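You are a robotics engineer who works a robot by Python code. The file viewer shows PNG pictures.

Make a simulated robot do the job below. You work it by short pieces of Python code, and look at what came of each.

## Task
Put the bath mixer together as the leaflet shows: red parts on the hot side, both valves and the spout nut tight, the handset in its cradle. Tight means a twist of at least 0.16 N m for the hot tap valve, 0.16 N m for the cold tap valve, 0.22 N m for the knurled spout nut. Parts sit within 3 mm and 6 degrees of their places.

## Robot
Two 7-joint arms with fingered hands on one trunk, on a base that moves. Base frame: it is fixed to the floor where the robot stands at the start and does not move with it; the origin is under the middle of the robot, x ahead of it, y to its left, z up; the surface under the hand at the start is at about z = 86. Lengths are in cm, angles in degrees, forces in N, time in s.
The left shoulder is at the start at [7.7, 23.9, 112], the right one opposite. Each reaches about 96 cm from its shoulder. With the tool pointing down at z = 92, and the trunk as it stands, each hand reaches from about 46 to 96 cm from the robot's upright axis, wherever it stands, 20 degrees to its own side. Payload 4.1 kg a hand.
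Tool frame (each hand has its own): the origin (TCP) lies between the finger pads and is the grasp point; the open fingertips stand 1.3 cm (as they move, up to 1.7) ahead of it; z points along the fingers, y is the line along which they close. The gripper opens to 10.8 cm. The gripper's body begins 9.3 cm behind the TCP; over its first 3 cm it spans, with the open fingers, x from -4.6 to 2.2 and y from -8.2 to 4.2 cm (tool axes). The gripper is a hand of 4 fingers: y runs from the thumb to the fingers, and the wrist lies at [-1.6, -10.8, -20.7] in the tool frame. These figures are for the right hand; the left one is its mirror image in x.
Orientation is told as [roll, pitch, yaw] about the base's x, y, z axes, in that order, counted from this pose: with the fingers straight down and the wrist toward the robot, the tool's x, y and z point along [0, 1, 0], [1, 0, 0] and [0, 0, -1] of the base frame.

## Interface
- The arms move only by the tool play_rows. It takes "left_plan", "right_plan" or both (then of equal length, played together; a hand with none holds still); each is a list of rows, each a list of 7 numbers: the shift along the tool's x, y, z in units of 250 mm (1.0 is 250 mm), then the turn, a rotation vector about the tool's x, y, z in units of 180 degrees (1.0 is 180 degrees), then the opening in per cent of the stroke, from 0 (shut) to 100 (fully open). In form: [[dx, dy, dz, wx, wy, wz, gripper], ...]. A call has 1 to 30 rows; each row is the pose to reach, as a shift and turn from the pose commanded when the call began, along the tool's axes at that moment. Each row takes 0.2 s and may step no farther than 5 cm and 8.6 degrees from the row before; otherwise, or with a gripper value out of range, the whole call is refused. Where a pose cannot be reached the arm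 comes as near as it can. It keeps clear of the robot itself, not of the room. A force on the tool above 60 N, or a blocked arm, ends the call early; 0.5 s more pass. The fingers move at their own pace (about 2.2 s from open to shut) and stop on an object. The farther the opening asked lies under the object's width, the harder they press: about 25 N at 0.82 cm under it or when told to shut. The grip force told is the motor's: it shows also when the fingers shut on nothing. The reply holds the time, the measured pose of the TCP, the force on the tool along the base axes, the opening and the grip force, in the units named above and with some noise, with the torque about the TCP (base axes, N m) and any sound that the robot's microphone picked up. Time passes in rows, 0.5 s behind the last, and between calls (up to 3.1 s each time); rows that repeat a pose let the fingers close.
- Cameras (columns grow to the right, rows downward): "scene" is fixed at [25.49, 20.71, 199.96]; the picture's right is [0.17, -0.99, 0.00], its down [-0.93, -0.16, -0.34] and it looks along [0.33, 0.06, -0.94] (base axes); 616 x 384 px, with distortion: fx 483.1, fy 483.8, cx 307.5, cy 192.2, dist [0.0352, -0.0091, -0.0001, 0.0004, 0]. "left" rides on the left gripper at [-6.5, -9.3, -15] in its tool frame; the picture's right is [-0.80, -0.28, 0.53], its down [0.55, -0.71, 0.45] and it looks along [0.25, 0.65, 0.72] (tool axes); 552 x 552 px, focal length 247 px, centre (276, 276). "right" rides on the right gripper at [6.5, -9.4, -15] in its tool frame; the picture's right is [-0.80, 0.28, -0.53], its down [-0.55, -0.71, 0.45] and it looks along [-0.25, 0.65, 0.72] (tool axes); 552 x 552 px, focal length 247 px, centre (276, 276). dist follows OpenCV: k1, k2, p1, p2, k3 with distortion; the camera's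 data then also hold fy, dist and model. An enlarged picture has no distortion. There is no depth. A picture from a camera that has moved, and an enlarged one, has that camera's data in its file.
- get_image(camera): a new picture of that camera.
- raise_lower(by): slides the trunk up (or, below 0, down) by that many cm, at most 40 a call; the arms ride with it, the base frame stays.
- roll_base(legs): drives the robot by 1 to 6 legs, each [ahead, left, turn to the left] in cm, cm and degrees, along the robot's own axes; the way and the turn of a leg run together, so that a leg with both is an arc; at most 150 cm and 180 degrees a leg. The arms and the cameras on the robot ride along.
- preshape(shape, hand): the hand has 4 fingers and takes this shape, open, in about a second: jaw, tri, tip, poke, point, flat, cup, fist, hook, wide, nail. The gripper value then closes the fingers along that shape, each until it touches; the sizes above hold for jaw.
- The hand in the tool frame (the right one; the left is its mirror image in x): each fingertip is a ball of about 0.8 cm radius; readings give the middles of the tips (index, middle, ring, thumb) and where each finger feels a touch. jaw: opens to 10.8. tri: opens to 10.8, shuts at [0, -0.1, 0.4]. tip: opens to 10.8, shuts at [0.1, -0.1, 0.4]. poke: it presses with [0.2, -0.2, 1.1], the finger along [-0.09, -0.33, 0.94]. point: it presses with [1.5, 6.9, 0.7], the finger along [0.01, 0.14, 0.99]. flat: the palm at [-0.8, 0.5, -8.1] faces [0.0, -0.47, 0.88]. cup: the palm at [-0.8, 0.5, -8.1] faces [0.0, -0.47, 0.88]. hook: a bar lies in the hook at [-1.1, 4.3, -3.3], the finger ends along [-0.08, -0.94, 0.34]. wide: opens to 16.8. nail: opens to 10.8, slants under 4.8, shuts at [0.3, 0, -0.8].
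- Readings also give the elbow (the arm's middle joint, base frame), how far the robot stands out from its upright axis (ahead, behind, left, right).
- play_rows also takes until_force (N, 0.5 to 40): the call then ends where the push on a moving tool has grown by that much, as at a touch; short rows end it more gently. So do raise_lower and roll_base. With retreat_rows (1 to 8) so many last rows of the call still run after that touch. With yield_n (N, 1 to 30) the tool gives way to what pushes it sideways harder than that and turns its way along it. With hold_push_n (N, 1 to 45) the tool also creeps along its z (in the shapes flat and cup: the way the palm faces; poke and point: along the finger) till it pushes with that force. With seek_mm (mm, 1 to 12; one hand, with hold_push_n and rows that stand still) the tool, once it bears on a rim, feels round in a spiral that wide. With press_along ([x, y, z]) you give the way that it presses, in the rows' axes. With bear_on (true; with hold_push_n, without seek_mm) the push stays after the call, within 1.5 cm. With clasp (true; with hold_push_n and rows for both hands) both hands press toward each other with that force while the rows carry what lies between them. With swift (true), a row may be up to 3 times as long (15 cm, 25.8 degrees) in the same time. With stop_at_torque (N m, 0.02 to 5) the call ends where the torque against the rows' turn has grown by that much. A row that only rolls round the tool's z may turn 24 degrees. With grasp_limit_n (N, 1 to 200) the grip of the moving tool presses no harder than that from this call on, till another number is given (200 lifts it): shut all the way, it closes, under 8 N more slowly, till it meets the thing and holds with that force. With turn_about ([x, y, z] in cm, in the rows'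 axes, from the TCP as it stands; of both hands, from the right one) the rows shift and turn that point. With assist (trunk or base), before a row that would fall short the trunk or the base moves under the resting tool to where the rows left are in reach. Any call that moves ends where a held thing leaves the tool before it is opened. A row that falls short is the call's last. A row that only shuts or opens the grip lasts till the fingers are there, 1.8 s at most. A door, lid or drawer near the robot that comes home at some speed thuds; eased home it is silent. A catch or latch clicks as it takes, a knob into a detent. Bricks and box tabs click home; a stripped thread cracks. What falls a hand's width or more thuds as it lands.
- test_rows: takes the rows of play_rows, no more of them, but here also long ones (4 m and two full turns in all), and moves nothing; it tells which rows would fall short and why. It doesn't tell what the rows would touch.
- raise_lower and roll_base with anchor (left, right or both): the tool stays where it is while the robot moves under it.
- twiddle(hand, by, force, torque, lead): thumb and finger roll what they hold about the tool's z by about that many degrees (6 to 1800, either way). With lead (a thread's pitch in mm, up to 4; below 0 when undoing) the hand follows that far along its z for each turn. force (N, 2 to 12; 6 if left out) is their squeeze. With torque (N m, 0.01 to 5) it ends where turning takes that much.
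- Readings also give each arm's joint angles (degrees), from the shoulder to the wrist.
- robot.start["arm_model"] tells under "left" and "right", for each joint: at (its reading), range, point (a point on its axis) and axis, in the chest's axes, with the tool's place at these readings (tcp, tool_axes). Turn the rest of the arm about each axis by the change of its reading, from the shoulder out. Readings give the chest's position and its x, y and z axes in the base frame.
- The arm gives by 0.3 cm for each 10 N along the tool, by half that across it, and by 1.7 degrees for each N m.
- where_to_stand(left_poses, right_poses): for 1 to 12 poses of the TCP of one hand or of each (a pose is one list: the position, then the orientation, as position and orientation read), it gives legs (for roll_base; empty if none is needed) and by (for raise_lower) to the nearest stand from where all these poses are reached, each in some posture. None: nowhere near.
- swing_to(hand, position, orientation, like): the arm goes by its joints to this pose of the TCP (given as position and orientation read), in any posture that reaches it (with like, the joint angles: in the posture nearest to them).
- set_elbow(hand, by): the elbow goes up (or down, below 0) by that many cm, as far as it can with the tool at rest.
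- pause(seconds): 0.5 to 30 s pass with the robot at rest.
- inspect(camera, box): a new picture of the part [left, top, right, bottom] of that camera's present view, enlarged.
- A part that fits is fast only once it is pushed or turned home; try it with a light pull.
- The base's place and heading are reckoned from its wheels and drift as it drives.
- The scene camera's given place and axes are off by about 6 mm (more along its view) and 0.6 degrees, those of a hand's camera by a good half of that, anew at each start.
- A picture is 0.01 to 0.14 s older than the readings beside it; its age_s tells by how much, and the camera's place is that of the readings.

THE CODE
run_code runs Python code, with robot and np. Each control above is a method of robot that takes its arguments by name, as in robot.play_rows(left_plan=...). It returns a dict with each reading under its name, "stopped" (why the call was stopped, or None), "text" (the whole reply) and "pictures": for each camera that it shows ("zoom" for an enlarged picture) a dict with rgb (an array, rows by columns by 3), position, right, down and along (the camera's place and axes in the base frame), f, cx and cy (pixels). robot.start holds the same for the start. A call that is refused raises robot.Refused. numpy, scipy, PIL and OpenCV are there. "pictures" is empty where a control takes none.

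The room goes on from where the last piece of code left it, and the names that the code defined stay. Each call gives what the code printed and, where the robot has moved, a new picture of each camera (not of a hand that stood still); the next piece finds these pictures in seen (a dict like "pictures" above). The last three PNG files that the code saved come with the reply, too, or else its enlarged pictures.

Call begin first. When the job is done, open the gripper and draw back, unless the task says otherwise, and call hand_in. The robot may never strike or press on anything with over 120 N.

Request:
begin()

```text
The code runs in /workdir/runs/start0.
time_s: 0.0
left_position: [46.26, 49.13, 126.99]
left_orientation: [0.0, 0.1, 0.0]
left_force: [0.1, -0.1, -0.1]
left_moment: [0.0, -0.03, 0.03]
left_grip_width: 10.76
left_grip_force: 0.0
left_shape: jaw
left_fingertips: [[-0.9, 6.17, 0.43], [0.96, 6.06, 0.39], [2.83, 6.21, 0.01], [0.71, -6.14, 0.19]]
left_joint angles: [19.5, 109.4, 25.6, 108.6, 106.9, -90.9, 31.0]
left_elbow: [9.37, 59.11, 126.74]
right_position: [58.24, -6.18, 122.85]
right_orientation: [-0.1, 0.1, 0.0]
right_force: [-0.9, -0.3, -0.4]
right_moment: [-0.03, -0.01, 0.02]
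right_grip_width: 10.78
right_grip_force: 0.1
right_shape: jaw
right_fingertips: [[0.87, 6.11, 0.42], [-1.09, 6.18, 0.45], [-2.75, 6.12, -0.02], [-0.62, -6.09, 0.24]]
right_joint angles: [104.2, 49.1, -50.0, 90.4, -102.6, 104.9, -119.9]
right_elbow: [41.04, -37.7, 129.72]
trunk travel left (down, up): [-62.5, 31.5]
robot x, y, heading: [-0.17, 0.14, 0.3]
stands out: [66.5, 28.9, 67.4, 45.3]
chest position: [0.4, 0.1, 111.7]
chest axes: [[1.0, 0.0, -0.0033], [0.0, 1.0, -0.0015], [0.0033, 0.0015, 1.0]]
at 0 s; pictures: scene, right, left
```

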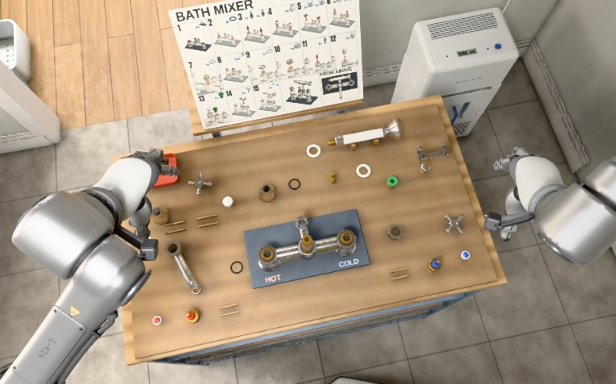

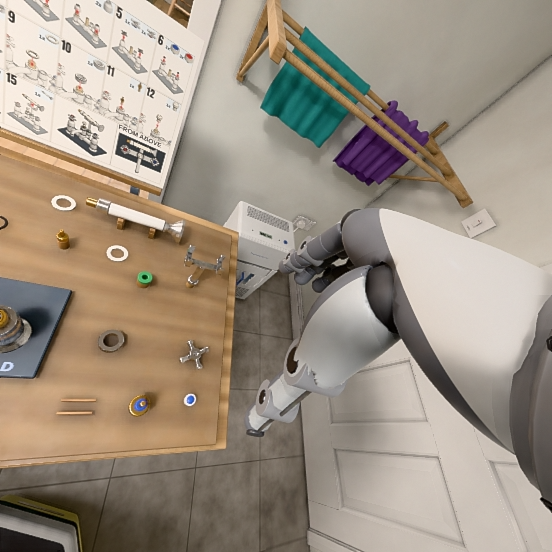

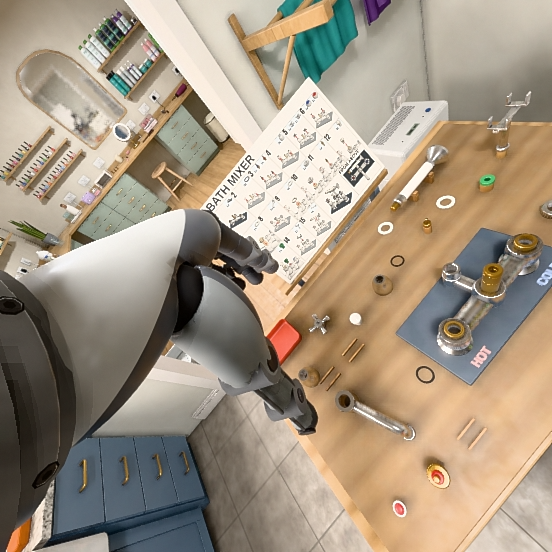

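```python
from PIL import Image
print(robot.start.keys())
r=robot.inspect(camera="scene",box=[165,0,370,135])
z=r['pictures']['zoom']; print(z['rgb'].shape, {k:v for k,v in z.items() if k!='rgb'})
print(r['text'])
print(robot.start['arm_model'])
```

```text
dict_keys(['stopped', 'text', 'time_s', 'left_position', 'left_orientation', 'left_force', 'left_moment', 'left_grip_width', 'left_grip_force', 'left_shape', 'left_fingertips', 'left_joint angles', 'left_elbow', 'right_position', 'right_orientation', 'right_force', 'right_moment', 'right_grip_width', 'right_grip_force', 'right_shape', 'right_fingertips', 'right_joint angles', 'right_elbow', 'trunk travel left (down, up)', 'robot x, y, heading', 'stands out', 'chest position', 'chest axes', 'pictures', 'arm_model'])
(385, 616, 3) {'position': array([ 25.49,  20.71, 199.96]), 'right': array([ 0.167, -0.986,  0.   ]), 'down': array([-0.9283, -0.1572, -0.3371]), 'along': array([ 0.3324,  0.0563, -0.9415]), 'f': 1389.0, 'cx': 422.4, 'cy': 548.7, 'age_s': 0.082}
2.88 times; it has an f, cx and cy of its own
{'left': {'at': [19.5, 109.41, 25.55, 108.59, 106.87, -90.94, 30.96], 'range': [[-66.0, 170.0], [-23.0, 147.0], [-147.0, 147.0], [2.0, 144.0], [-164.0, 164.0], [-115.0, 115.0], [-172.0, 172.0]], 'point': [[6.63, 16.4, 0.08], [7.36, 23.72, 0.21], [7.2, 34.56, 4.02], [9.04, 59.13, 15.02], [16.81, 56.28, 22.31], [34.56, 50.31, 36.3], [37.89, 50.32, 31.93]], 'axis': [[0.001, -0.9549, -0.2969], [0.9416, -0.0991, 0.3218], [0.014, -0.9434, -0.3315], [0.7097, 0.2429, -0.6613], [-0.6721, 0.515, -0.5321], [-0.4082, -0.8572, -0.314], [-0.6067, -0.0023, 0.7949]], 'slides': [False, False, False, False, False, False, False], 'tcp': [45.51, 48.74, 15.67], 'tool_axes': [[-0.0008, 1.0, 0.0022], [1.0, 0.0008, 0.0061], [0.0061, 0.0022, -1.0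]]}, 'right': {'at': [104.21, 49.11, -49.97, 90.35, -102.62, 104.88, -119.94], 'range': [[-66.0, 170.0], [-23.0, 147.0], [-147.0, 147.0], [2.0, 144.0], [-164.0, 164.0], [-115.0, 115.0], [-172.0, 172.0]], 'point': [[6.63, -16.73, 0.03], [8.73, -23.29, 2.61], [18.17, -28.39, 6.72], [40.93, -37.67, 17.87], [45.93, -30.21, 24.28], [46.55, -8.18, 32.05], [49.88, -8.17, 27.67]], 'axis': [[-0.001, -0.9558, 0.2941], [0.2486, -0.2851, -0.9257], [0.8216, -0.4441, 0.3574], [-0.5203, -0.328, 0.7885], [0.2279, 0.8365, 0.4983], [-0.6895, 0.5, -0.5241], [0.6059, 0.0018, -0.7955]], 'slides': [False, False, False, False, False, False, False], 'tcp': [57.48, -6.51, 11.41], 'tool_axes': [[-0.0002, 1.0, 0.002], [1.0, 0.0002, 0.0052], [0.0052, 0.002, -1.0]]}}
at 0 s; pictures: 002_zoom.png
```

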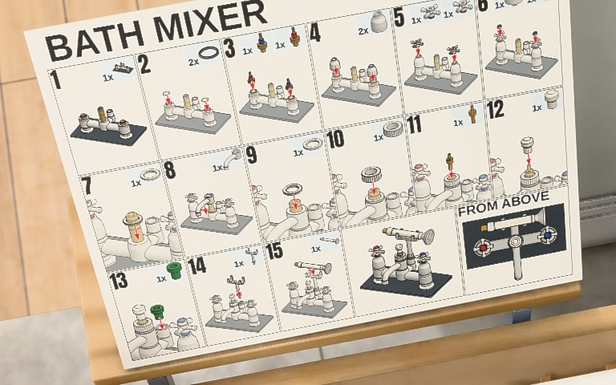

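```python
def zoom(cam,box,name=None,scale=1):
    r=robot.inspect(camera=cam,box=[int(b) for b in box])
    z=r['pictures']['zoom']
    if name:
        im=Image.fromarray(z['rgb'])
        if scale!=1: im=im.resize((int(im.width*scale),int(im.height*scale)),Image.LANCZOS)
        im.save(name)
    return z
zoom("scene",[170,10,272,74],'a.png',2)
zoom("scene",[262,0,364,64],'b.png',2)
zoom("scene",[180,48,282,112],'c.png',2)
```

```text
at 0 s; pictures: a.png, b.png, c.png
```

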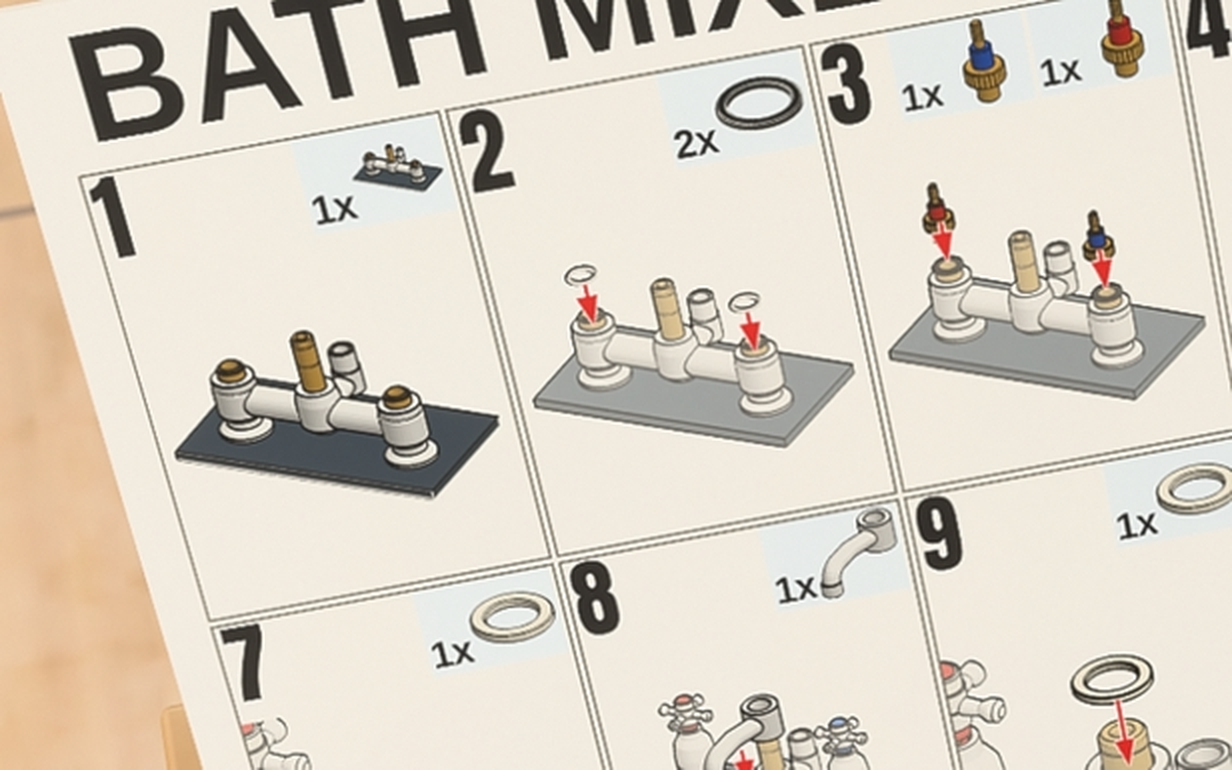

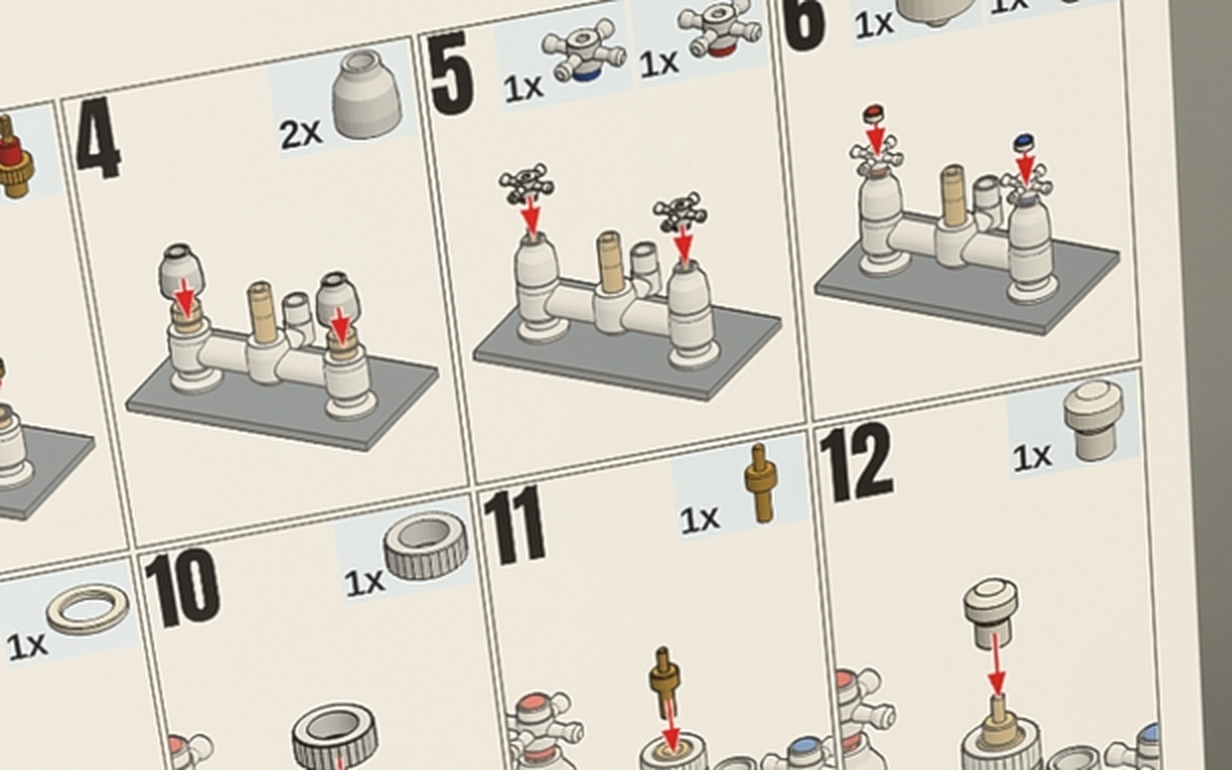

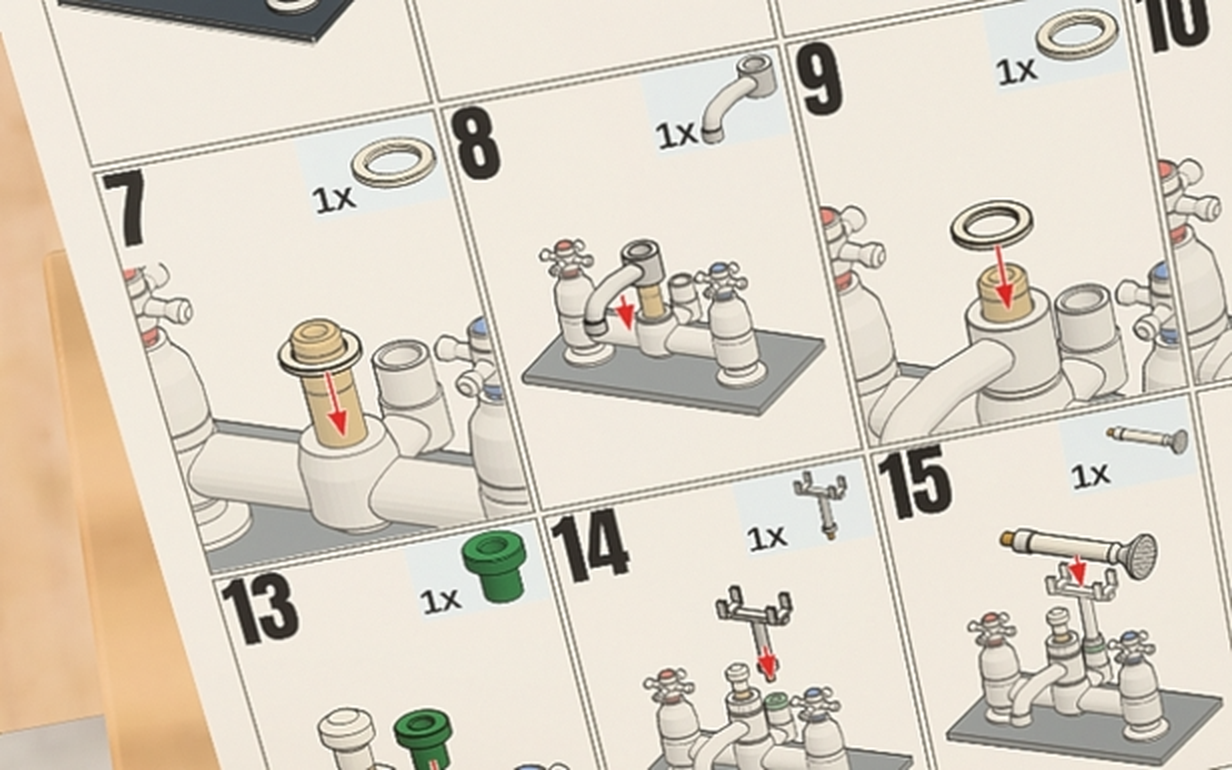

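```python
zoom("scene",[264,30,366,94],'a.png',2)
zoom("scene",[190,72,292,136],'b.png',2)
zoom("scene",[268,58,370,122],'c.png',2)
```

```text
at 0 s; pictures: a.png, b.png, c.png
```

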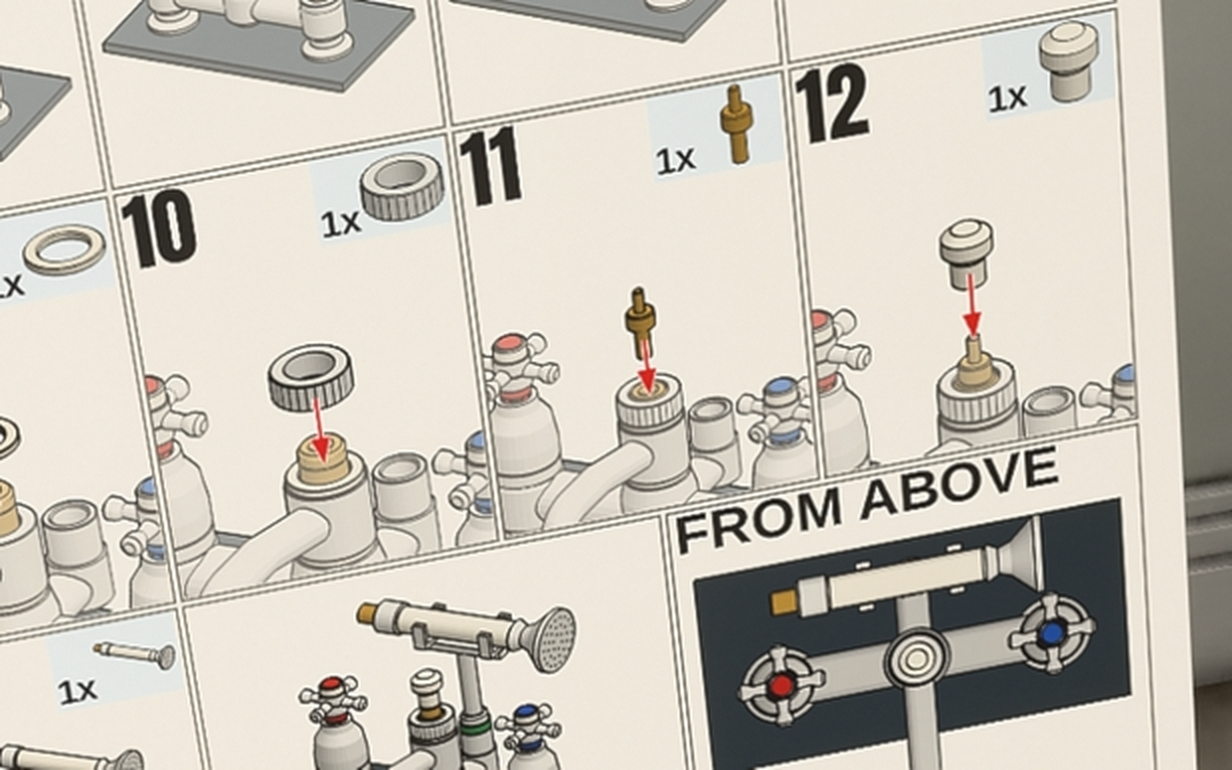

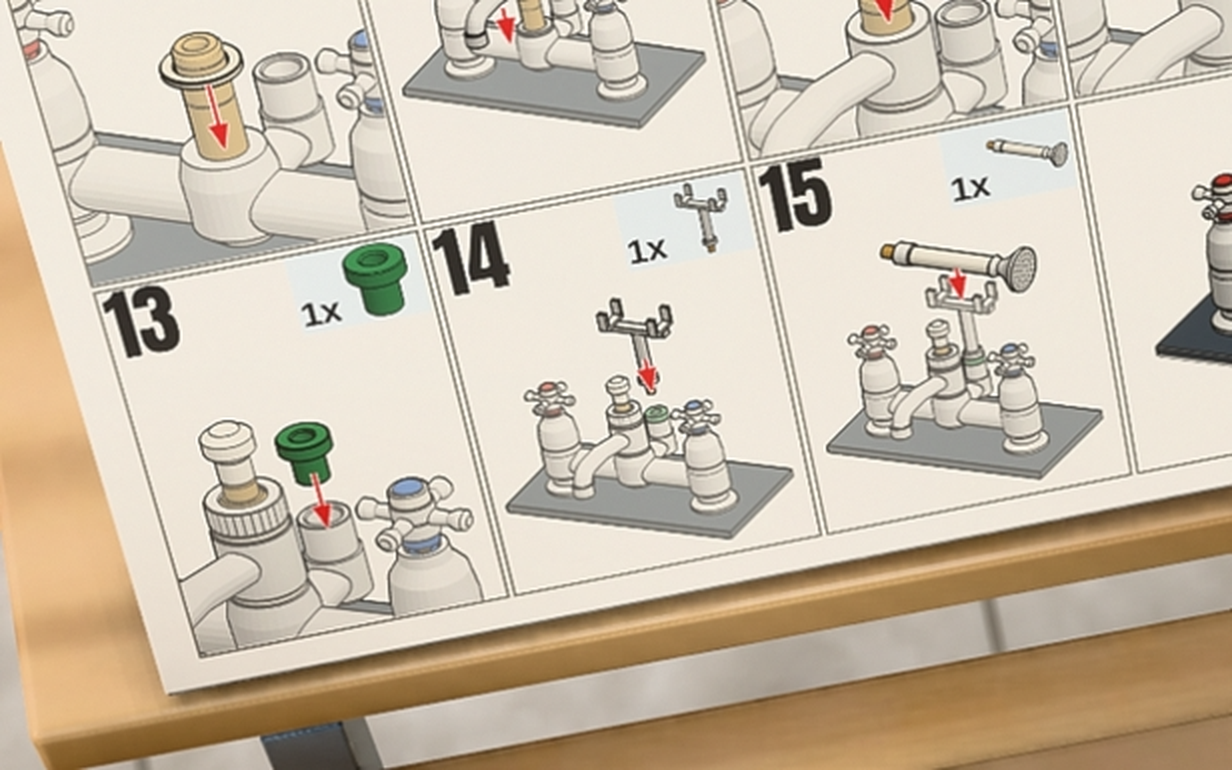

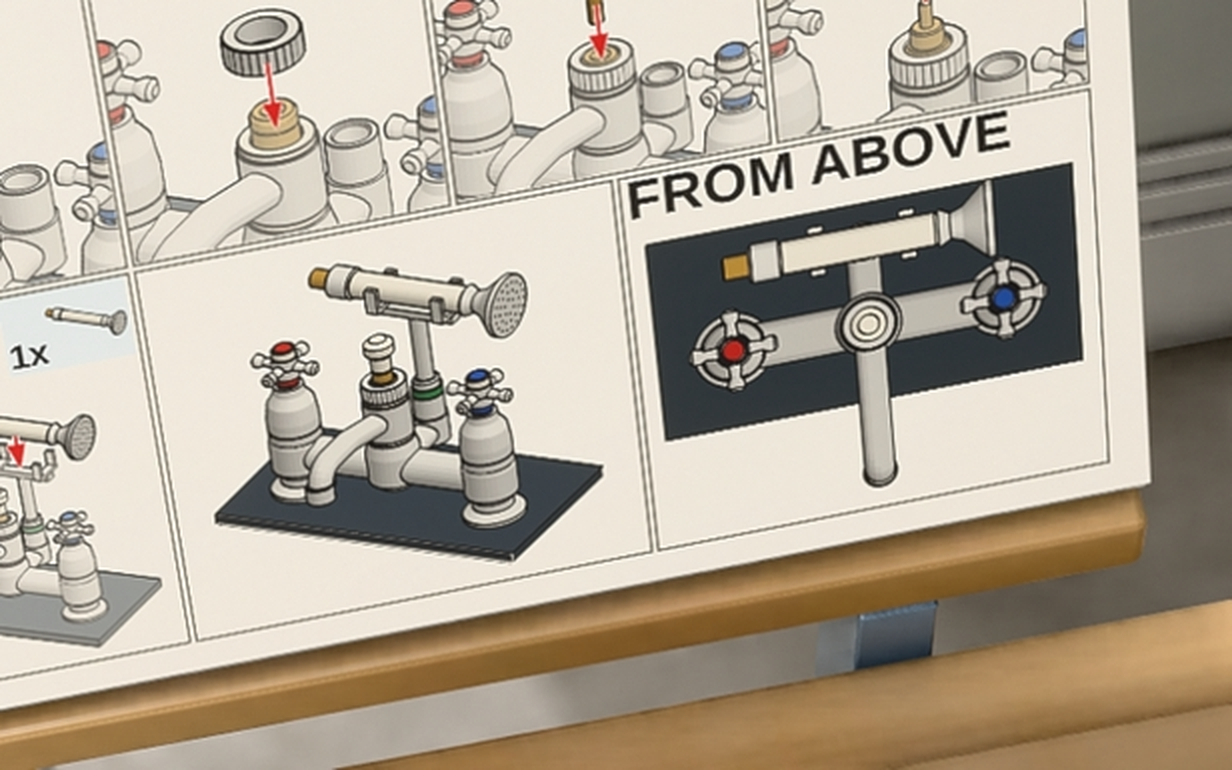

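```python
zoom("scene",[125,140,285,240],'a.png',2)
zoom("scene",[125,235,285,335],'b.png',2)
zoom("scene",[235,195,385,295],'c.png',2)
```

```text
at 0 s; pictures: a.png, b.png, c.png
```

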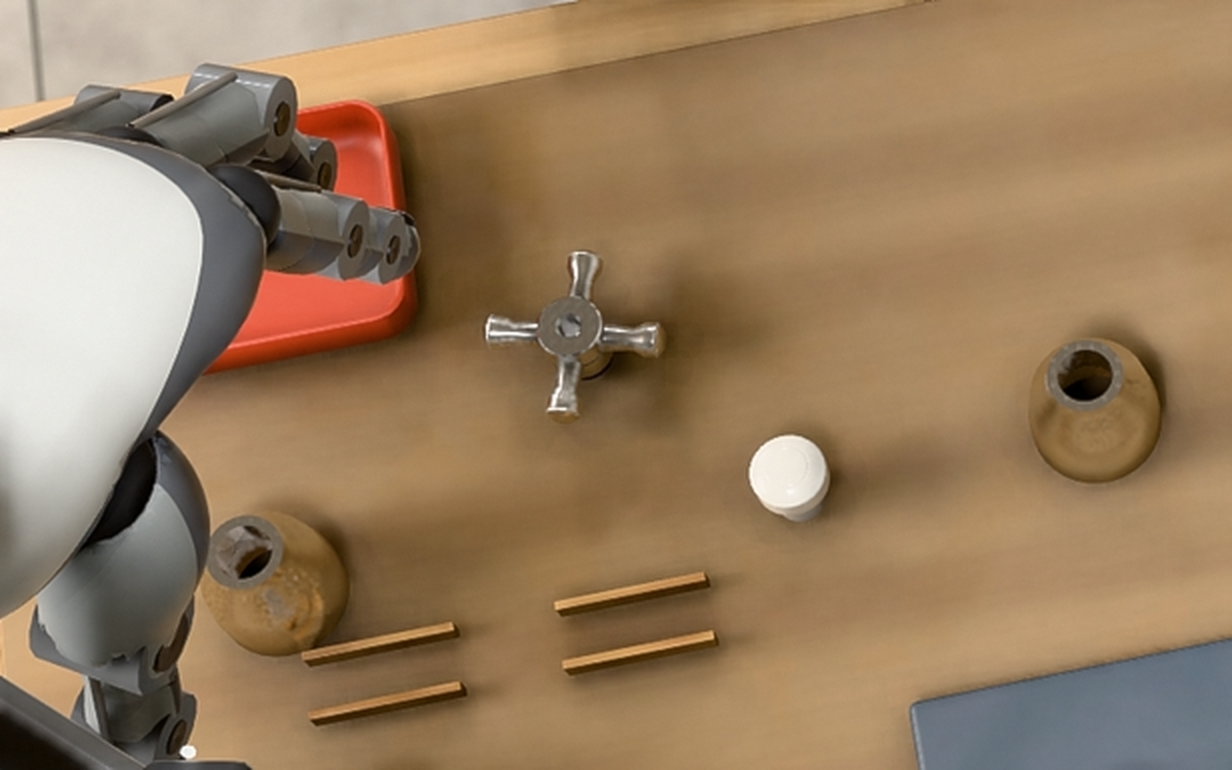

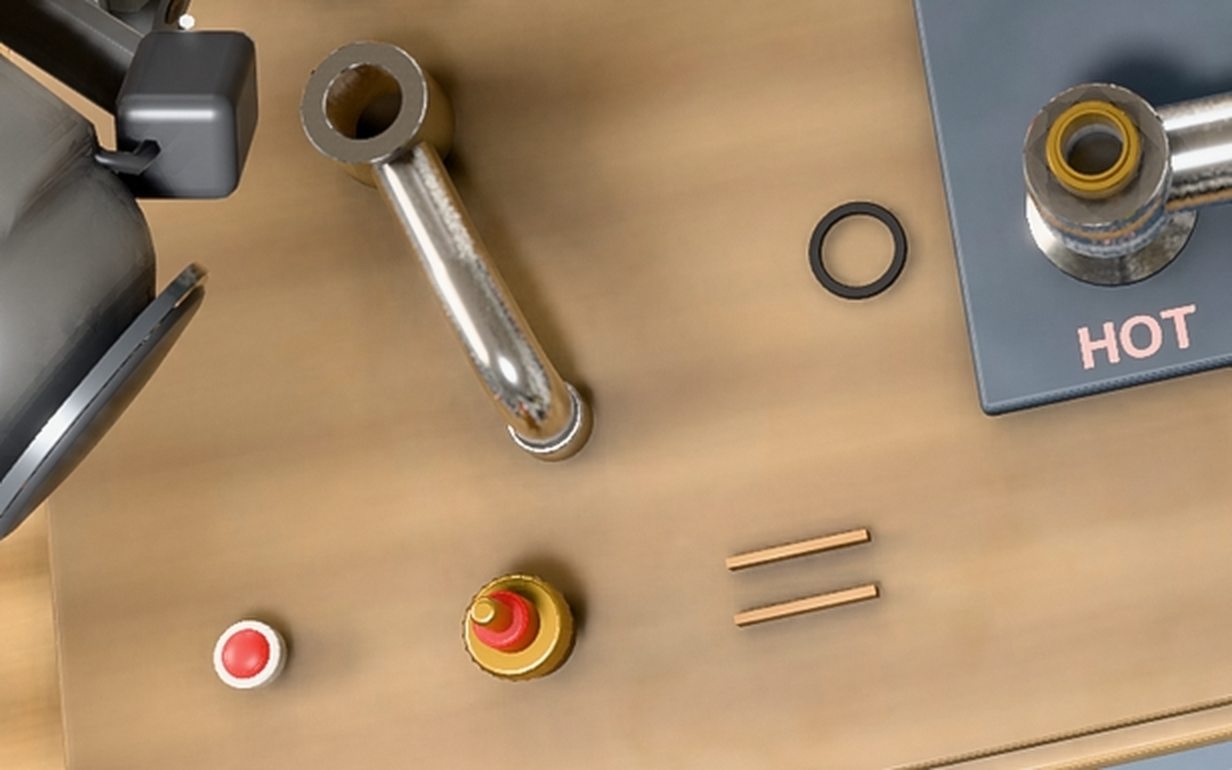

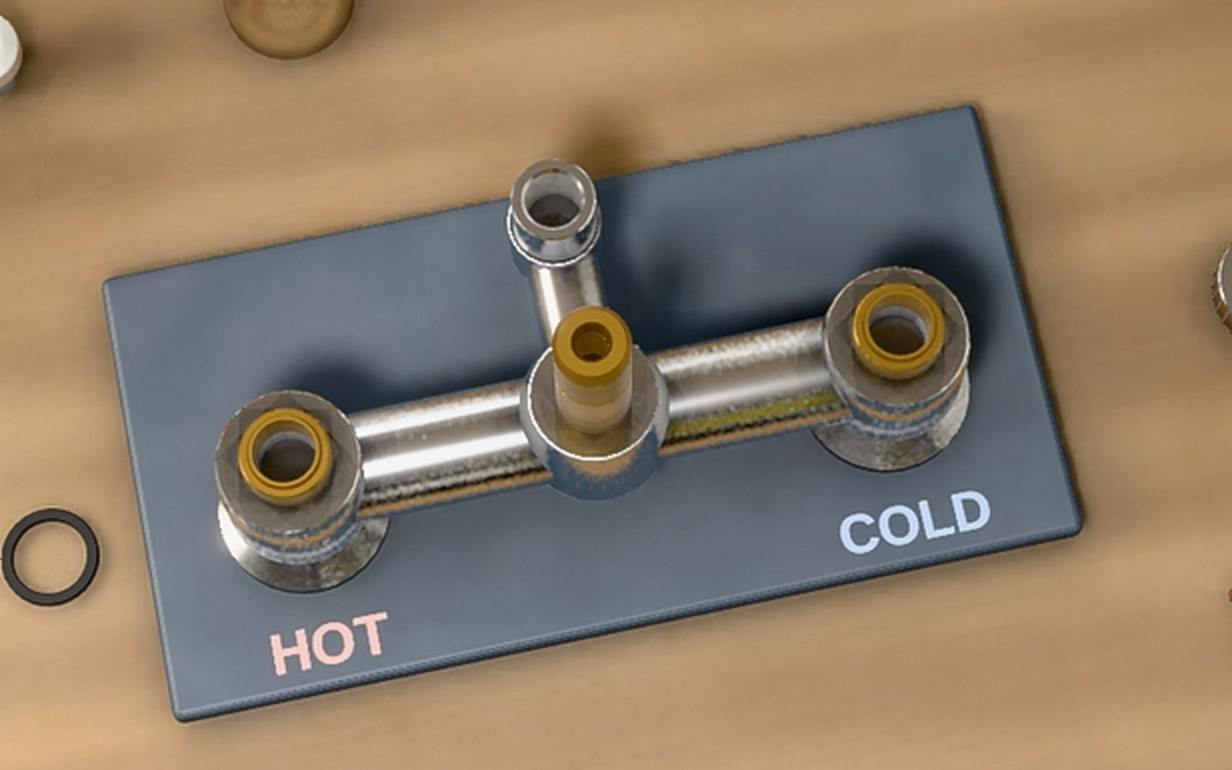

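```python
zoom("scene",[295,105,465,205],'a.png',2)
zoom("scene",[360,200,500,290],'b.png',2)
zoom("right",[0,0,200,200],'c.png',2)
```

```text
at 0 s; pictures: a.png, b.png, c.png
```

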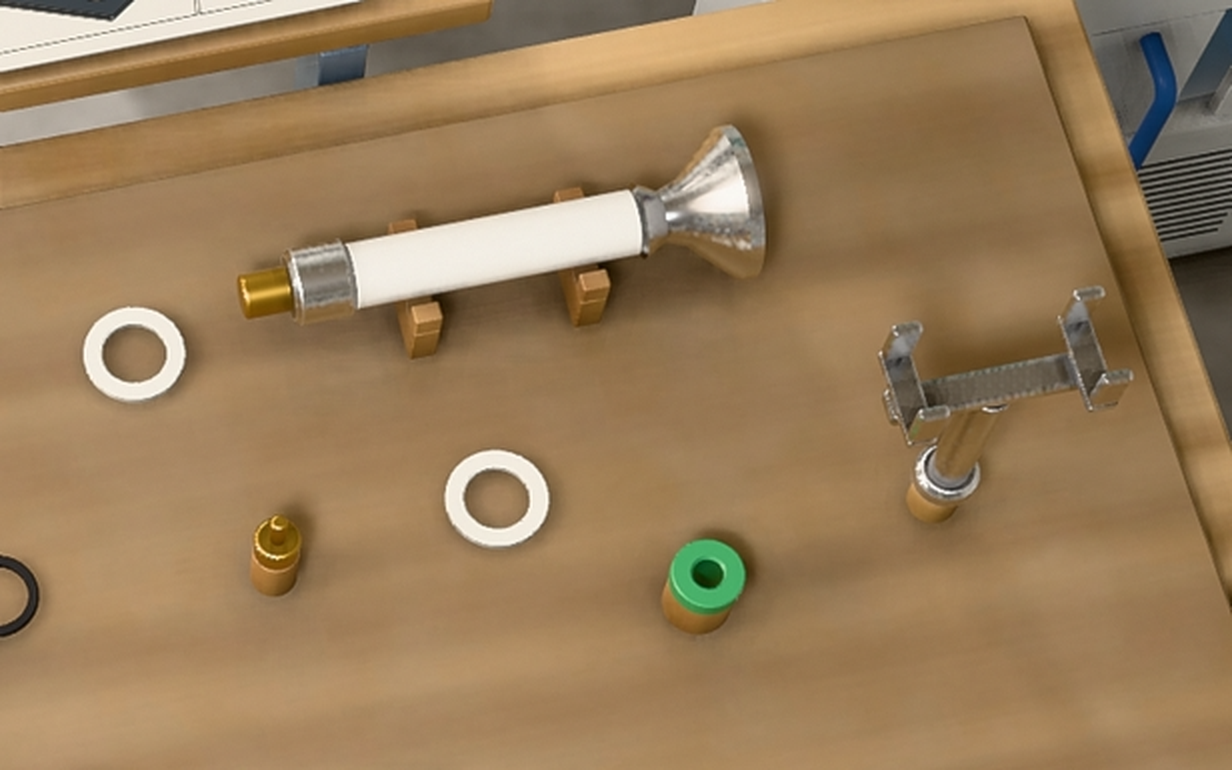

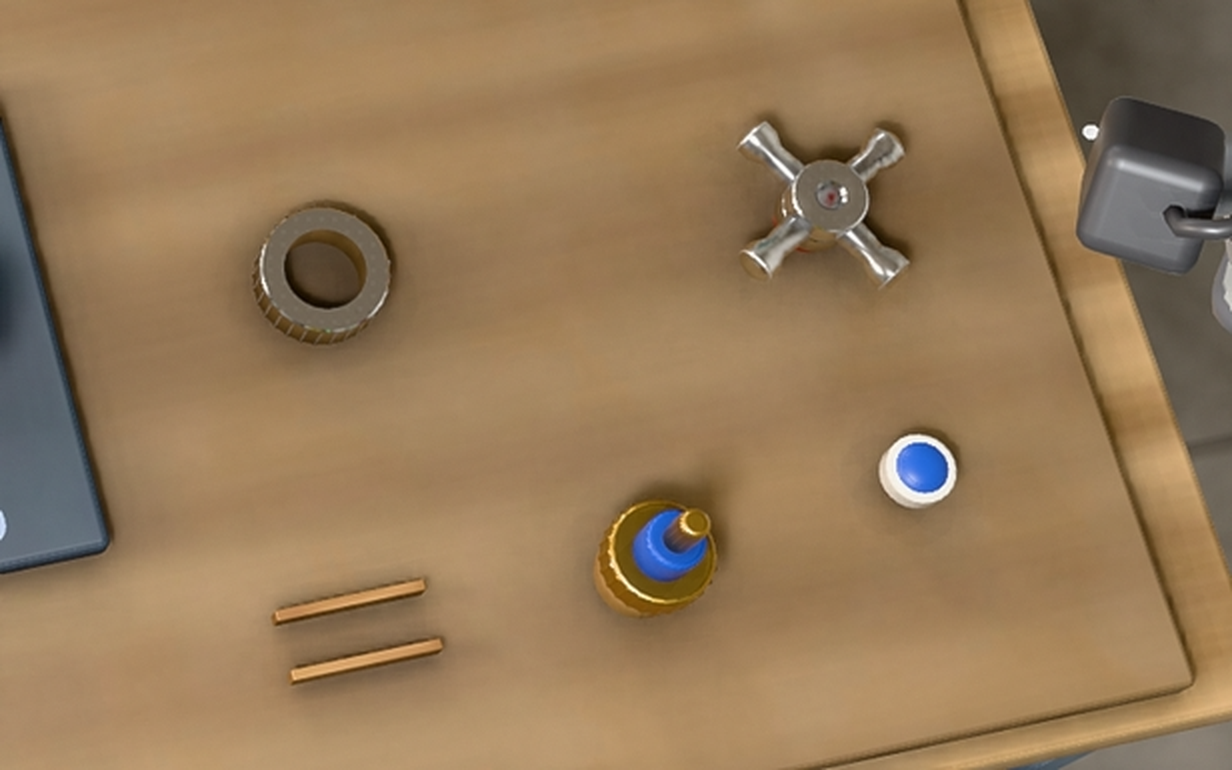

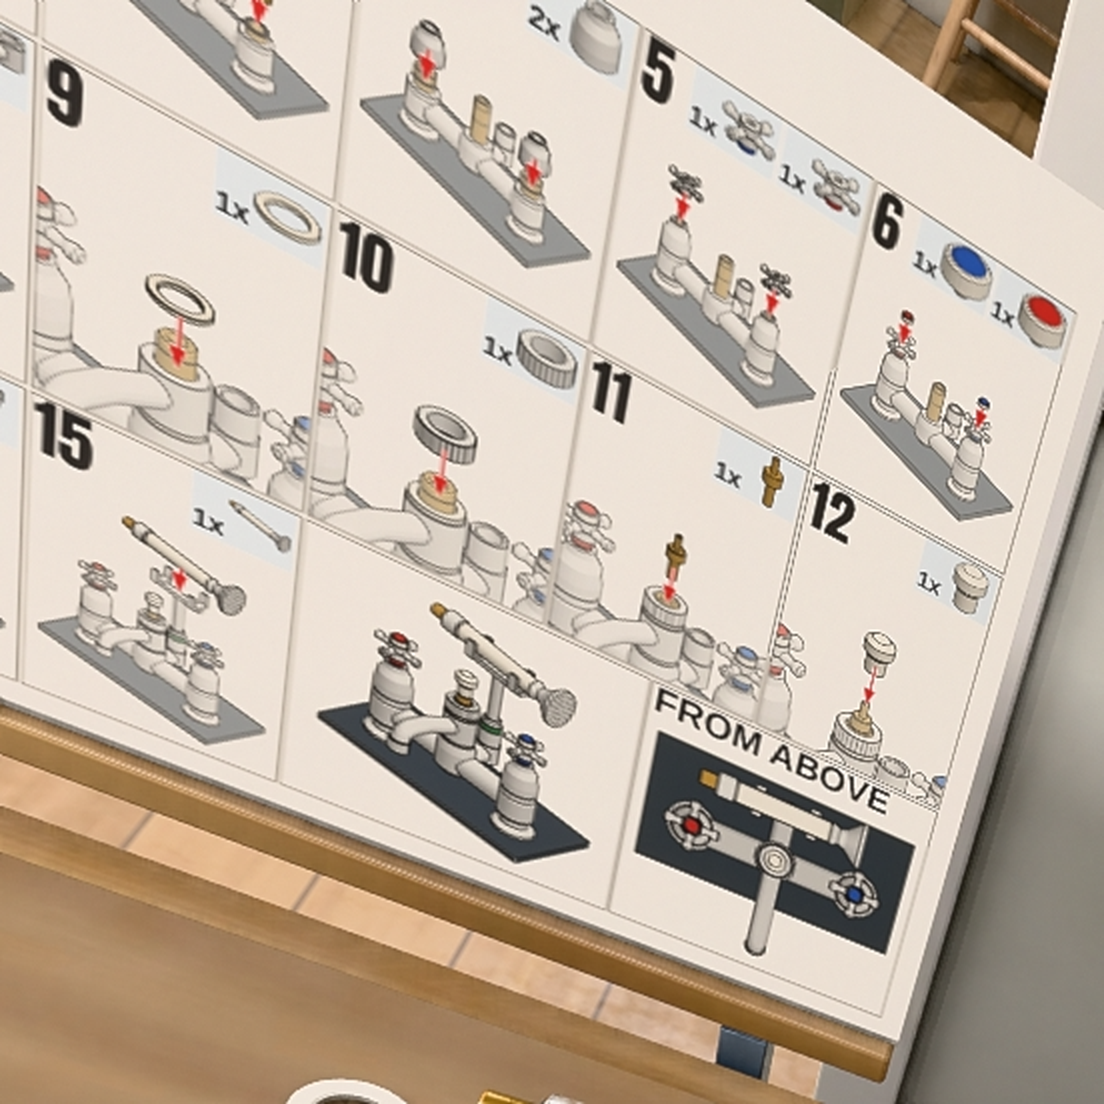

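```python
import cv2, json, time
from scipy.spatial.transform import Rotation as Rot
np.set_printoptions(precision=2,suppress=True,linewidth=160)
R0=np.array([[0,1,0],[1,0,0],[0,0,-1.]]).T
def ori2R(o): return Rot.from_euler('xyz',o,degrees=True).as_matrix()@R0
def R2ori(R): return Rot.from_matrix(R@R0.T).as_euler('xyz',degrees=True)
def ray(p,u,v):
    if 'dist' in p and p['dist'] is not None:
        K=np.array([[p['f'],0,p['cx']],[0,p.get('fy',p['f']),p['cy']],[0,0,1]])
        x,y=cv2.undistortPoints(np.array([[[u,v]]],float),K,np.array(p['dist'],float))[0,0]
    else:
        x=(u-p['cx'])/p['f']; y=(v-p['cy'])/p['f']
    d=np.array(p['right'])*x+np.array(p['down'])*y+np.array(p['along'])
    return np.array(p['position'],float),d/np.linalg.norm(d)
def onz(p,u,v,z):
    o,d=ray(p,u,v); return o+d*(z-o[2])/d[2]
def proj(p,X):
    X=np.array(X,float)-p['position']
    w=X@p['along']
    return np.stack([X@p['right']/w*p['f']+p['cx'],X@p['down']/w*p['f']+p['cy']],-1)
def tri(rays):
    A=np.zeros((3,3));b=np.zeros(3)
    for o,d in rays:
        M=np.eye(3)-np.outer(d,d);A+=M;b+=M@o
    X=np.linalg.solve(A,b)
    return X,[float(np.linalg.norm(np.cross(X-o,d))) for o,d in rays]
S0=robot.start['pictures']
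for k,p in S0.items(): print(k,{a:b for a,b in p.items() if a!='rgb'})
sc=S0['scene']
for n,(u,v,z) in dict(ring1=(237,267,86),ring2=(294,184,86),vred=(192,316,88),vblue=(434,264,88),shr1=(160,215,88),shr2=(267,191,88),crossL=(200,183,89),crossR=(454,223,89),capR=(157,320,87),capB=(465,255,87),w1=(314,151,86),w2=(363,171,86),spout=(172,248,90),spouttip=(195,289,87),nut=(395,232,87),pin=(333,177,88),knob=(228,202,88),green=(392,181,88),cradle=(424,169,88),handset=(365,135,90),hot=(270,250,94),cold=(344,235,94),post=(307,237,98),back=(302,219,95),
  t1=(126,364,86),t2=(507,283,86),t3=(441,96,86),p1=(256,283,86),p2=(367,260,86),p3=(354,208,86),p4=(247,229,86)).items():
    print(n,onz(sc,u,v,z))
```

```text
scene {'position': array([ 25.49,  20.71, 199.96]), 'right': array([ 0.17, -0.99,  0.  ]), 'down': array([-0.93, -0.16, -0.34]), 'along': array([ 0.33,  0.06, -0.94]), 'f': 483.1, 'cx': 307.5, 'cy': 192.2, 'fy': 483.8, 'dist': array([ 0.04, -0.01, -0.  ,  0.  ,  0.  ]), 'model': 'radial', 'age_s': 0.082}
right {'position': array([ 48.97,   0.41, 137.8 ]), 'right': array([ 0.28, -0.8 ,  0.53]), 'down': array([-0.71, -0.55, -0.45]), 'along': array([ 0.65, -0.25, -0.72]), 'f': 247.0, 'cx': 276.0, 'cy': 276.0, 'age_s': 0.039}
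left {'position': array([ 37.02,  42.59, 141.93]), 'right': array([-0.28, -0.8 , -0.53]), 'down': array([-0.71,  0.55, -0.45]), 'along': array([ 0.65,  0.25, -0.72]), 'f': 247.0, 'cx': 276.0, 'cy': 276.0, 'age_s': 0.022}
ring1 [44.39 40.87 86.  ]
ring2 [67.32 31.25 86.  ]
vred [31.59 48.07 88.  ]
vblue [52.44 -4.62 88.  ]
shr1 [53.32 61.54 88.  ]
shr2 [63.66 37.29 88.  ]
crossL [62.62 53.74 89.  ]
crossR [62.82 -8.28 89.  ]
capR [29.51 55.87 87.  ]
capB [ 56.06 -11.86  87.  ]
w1 [77.14 27.75 86.  ]
w2 [73.72 14.56 86.  ]
spout [45.56 55.93 90.  ]
spouttip [37.63 49.14 87.  ]
nut [58.86  4.99 87.  ]
pin [70.03 21.82 88.  ]
knob [59.27 46.12 88.  ]
green [71.42  7.24 88.  ]
cradle [75.94 -0.27 88.  ]
handset [81.82 15.55 90.  ]
hot [48.   33.02 94.  ]
cold [54.17 17.21 94.  ]
post [51.31 25.19 98.  ]
back [56.   27.14 95.  ]
t1 [19.38 60.31 86.  ]
t2 [ 51.34 -22.1   86.  ]
t3 [98.73 -3.24 86.  ]
p1 [41.44 35.66 86.  ]
p2 [51.2  10.69 86.  ]
p3 [63.56 15.48 86.  ]
p4 [53.88 40.48 86.  ]
at 0 s; pictures: none, as the robot has not moved
```

```python
from scipy.optimize import least_squares
AM=robot.start['arm_model']
def fk(hand,q):
    m=AM[hand]; R=np.eye(3); t=np.zeros(3); pts=[]
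    for i in range(7):
        a=np.array(m['axis'][i]); a/=np.linalg.norm(a); p=np.array(m['point'][i])
        pts.append(R@p+t)
        Ri=Rot.from_rotvec(a*np.radians(q[i]-m['at'][i])).as_matrix()
        t=R@(p-Ri@p)+t; R=R@Ri
    return R@np.array(m['tcp'])+t, R@np.array(m['tool_axes']).T, pts
def ik(hand,P,R,q0=None,margin=5):
    m=AM[hand]; lo=np.array(m['range'])[:,0]+margin; hi=np.array(m['range'])[:,1]-margin
    q0=np.clip(m['at'] if q0 is None else q0,lo+.1,hi-.1)
    def f(q):
        p,r,_=fk(hand,q)
        return np.r_[p-P,Rot.from_matrix(r@R.T).as_rotvec()*30,0.02*((q-(lo+hi)/2)/((hi-lo)/2))**3]
    s=least_squares(f,q0,bounds=(lo,hi),max_nfev=60)
    return s.x,np.linalg.norm(s.fun[:6])
t0=time.time()
for hand in ['left']:
  for tz in [0,12,24]:
    print('trunk',tz)
    for (a,l,z) in [(57,8.5,95),(57,-8.5,100),(57,0,118),(62,8.5,95),(62,-8.5,100),(62,0,118),(87,20,87),(83,33,87),(52,36,87)]:
        out=[]
        for yaw in [-90,-60,-30,0,30,60,90]:
            q,e=ik(hand,np.array([a,l,z-111.7-tz]),ori2R([0,0,yaw]))
            out.append('ok ' if e<0.1 else ' - ')
        print((a,l,z),''.join(out))
print(time.time()-t0)
```

```text
trunk 0
(57, 8.5, 95) ok ok ok  -  -  -  - 
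(57, -8.5, 100)  -  -  -  -  -  -  - 
(57, 0, 118) ok  -  -  -  -  -  - 
(62, 8.5, 95) ok ok ok  -  -  -  - 
(62, -8.5, 100)  -  -  -  -  -  -  - 
(62, 0, 118) ok  -  -  -  -  -  - 
(87, 20, 87)  -  - ok ok ok ok  - 
(83, 33, 87)  -  - ok ok ok ok ok 
(52, 36, 87) ok ok ok ok ok ok ok 
trunk 12
(57, 8.5, 95) ok ok ok ok  -  -  - 
(57, -8.5, 100) ok ok ok  -  -  -  - 
(57, 0, 118) ok  -  -  -  -  -  - 
(62, 8.5, 95) ok ok ok ok  -  -  - 
(62, -8.5, 100) ok ok ok  -  -  -  - 
(62, 0, 118) ok  -  -  -  -  -  - 
(87, 20, 87)  -  - ok ok ok  -  - 
(83, 33, 87)  -  - ok ok ok ok  - 
(52, 36, 87) ok ok ok ok ok ok ok 
trunk 24
(57, 8.5, 95) ok ok ok ok ok ok  - 
(57, -8.5, 100) ok ok ok ok  -  -  - 
(57, 0, 118) ok ok  -  -  -  -  - 
(62, 8.5, 95) ok ok ok ok ok ok  - 
(62, -8.5, 100) ok ok ok ok ok  -  - 
(62, 0, 118) ok ok  -  -  -  -  - 
(87, 20, 87)  -  -  -  -  -  -  - 
(83, 33, 87)  -  -  - ok ok  -  - 
(52, 36, 87) ok ok ok ok ok ok ok 
36.035550594329834
at 0 s; pictures: none, as the robot has not moved
```

```python
r=robot.raise_lower(by=12)
print(r['text'])
r=robot.roll_base(legs=[[0,0,21],[-2,5,0]])
print(r['text'])
```

```text
time_s: 2.0
left_position: [46.43, 49.14, 139.08]
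left_orientation: [-0.1, 0.2, 0.1]
left_force: [-0.2, -0.6, 0.3]
left_moment: [-0.01, -0.01, -0.02]
left_grip_width: 10.76
left_grip_force: 0.1
left_shape: jaw
left_fingertips: [[-0.9, 6.17, 0.43], [0.96, 6.06, 0.39], [2.83, 6.21, 0.01], [0.71, -6.14, 0.19]]
left_joint angles: [18.6, 109.2, 26.6, 108.6, 106.8, -91.1, 31.1]
left_elbow: [9.38, 59.1, 138.42]
right_position: [58.26, -6.17, 134.7]
right_orientation: [-0.1, 0.2, 0.0]
right_force: [-0.2, 0.1, -0.7]
right_moment: [0.01, 0.0, 0.01]
right_grip_width: 10.78
right_grip_force: 0.0
right_shape: jaw
right_fingertips: [[0.87, 6.11, 0.42], [-1.09, 6.18, 0.45], [-2.75, 6.12, -0.02], [-0.62, -6.09, 0.24]]
right_joint angles: [104.2, 49.1, -50.0, 90.4, -102.6, 104.9, -119.9]
right_elbow: [41.5, -37.67, 141.45]
trunk travel left (down, up): [-74.5, 19.5]
robot x, y, heading: [-0.17, 0.14, 0.3]
stands out: [66.6, 28.9, 67.5, 45.2]
chest position: [0.45, 0.2, 123.7]
chest axes: [[1.0, 0.0, -0.0036], [0.0, 1.0, -0.0016], [0.0036, 0.0016, 1.0]]
time_s: 4.7
left_position: [21.27, 66.77, 139.0]
left_orientation: [-0.3, 0.0, 21.4]
left_force: [-0.2, 0.1, 0.0]
left_moment: [0.01, 0.05, -0.02]
left_grip_width: 10.76
left_grip_force: 0.0
left_shape: jaw
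left_fingertips: [[-0.9, 6.17, 0.43], [0.96, 6.06, 0.39], [2.83, 6.21, 0.01], [0.71, -6.14, 0.19]]
left_joint angles: [18.5, 109.6, 26.5, 108.5, 107.1, -90.8, 31.0]
left_elbow: [-16.64, 62.8, 138.66]
right_position: [52.53, 19.84, 134.95]
right_orientation: [-0.3, 0.0, 21.4]
right_force: [0.1, 0.5, -0.4]
right_moment: [-0.03, 0.0, -0.01]
right_grip_width: 10.78
right_grip_force: 0.2
right_shape: jaw
right_fingertips: [[0.87, 6.11, 0.42], [-1.09, 6.18, 0.45], [-2.75, 6.12, -0.02], [-0.62, -6.09, 0.24]]
right_joint angles: [104.3, 49.1, -50.0, 90.3, -102.6, 105.0, -120.0]
right_elbow: [48.45, -15.87, 141.46]
trunk travel left (down, up): [-74.5, 19.5]
robot x, y, heading: [-3.48, 4.02, 21.2]
stands out: [66.4, 28.9, 67.7, 44.9]
chest position: [-3.67, 4.53, 123.87]
chest axes: [[0.9313, 0.3644, -0.0027], [-0.3644, 0.9312, -0.004], [0.001, 0.0047, 1.0]]
at 5 s; pictures: scene, right, left
```

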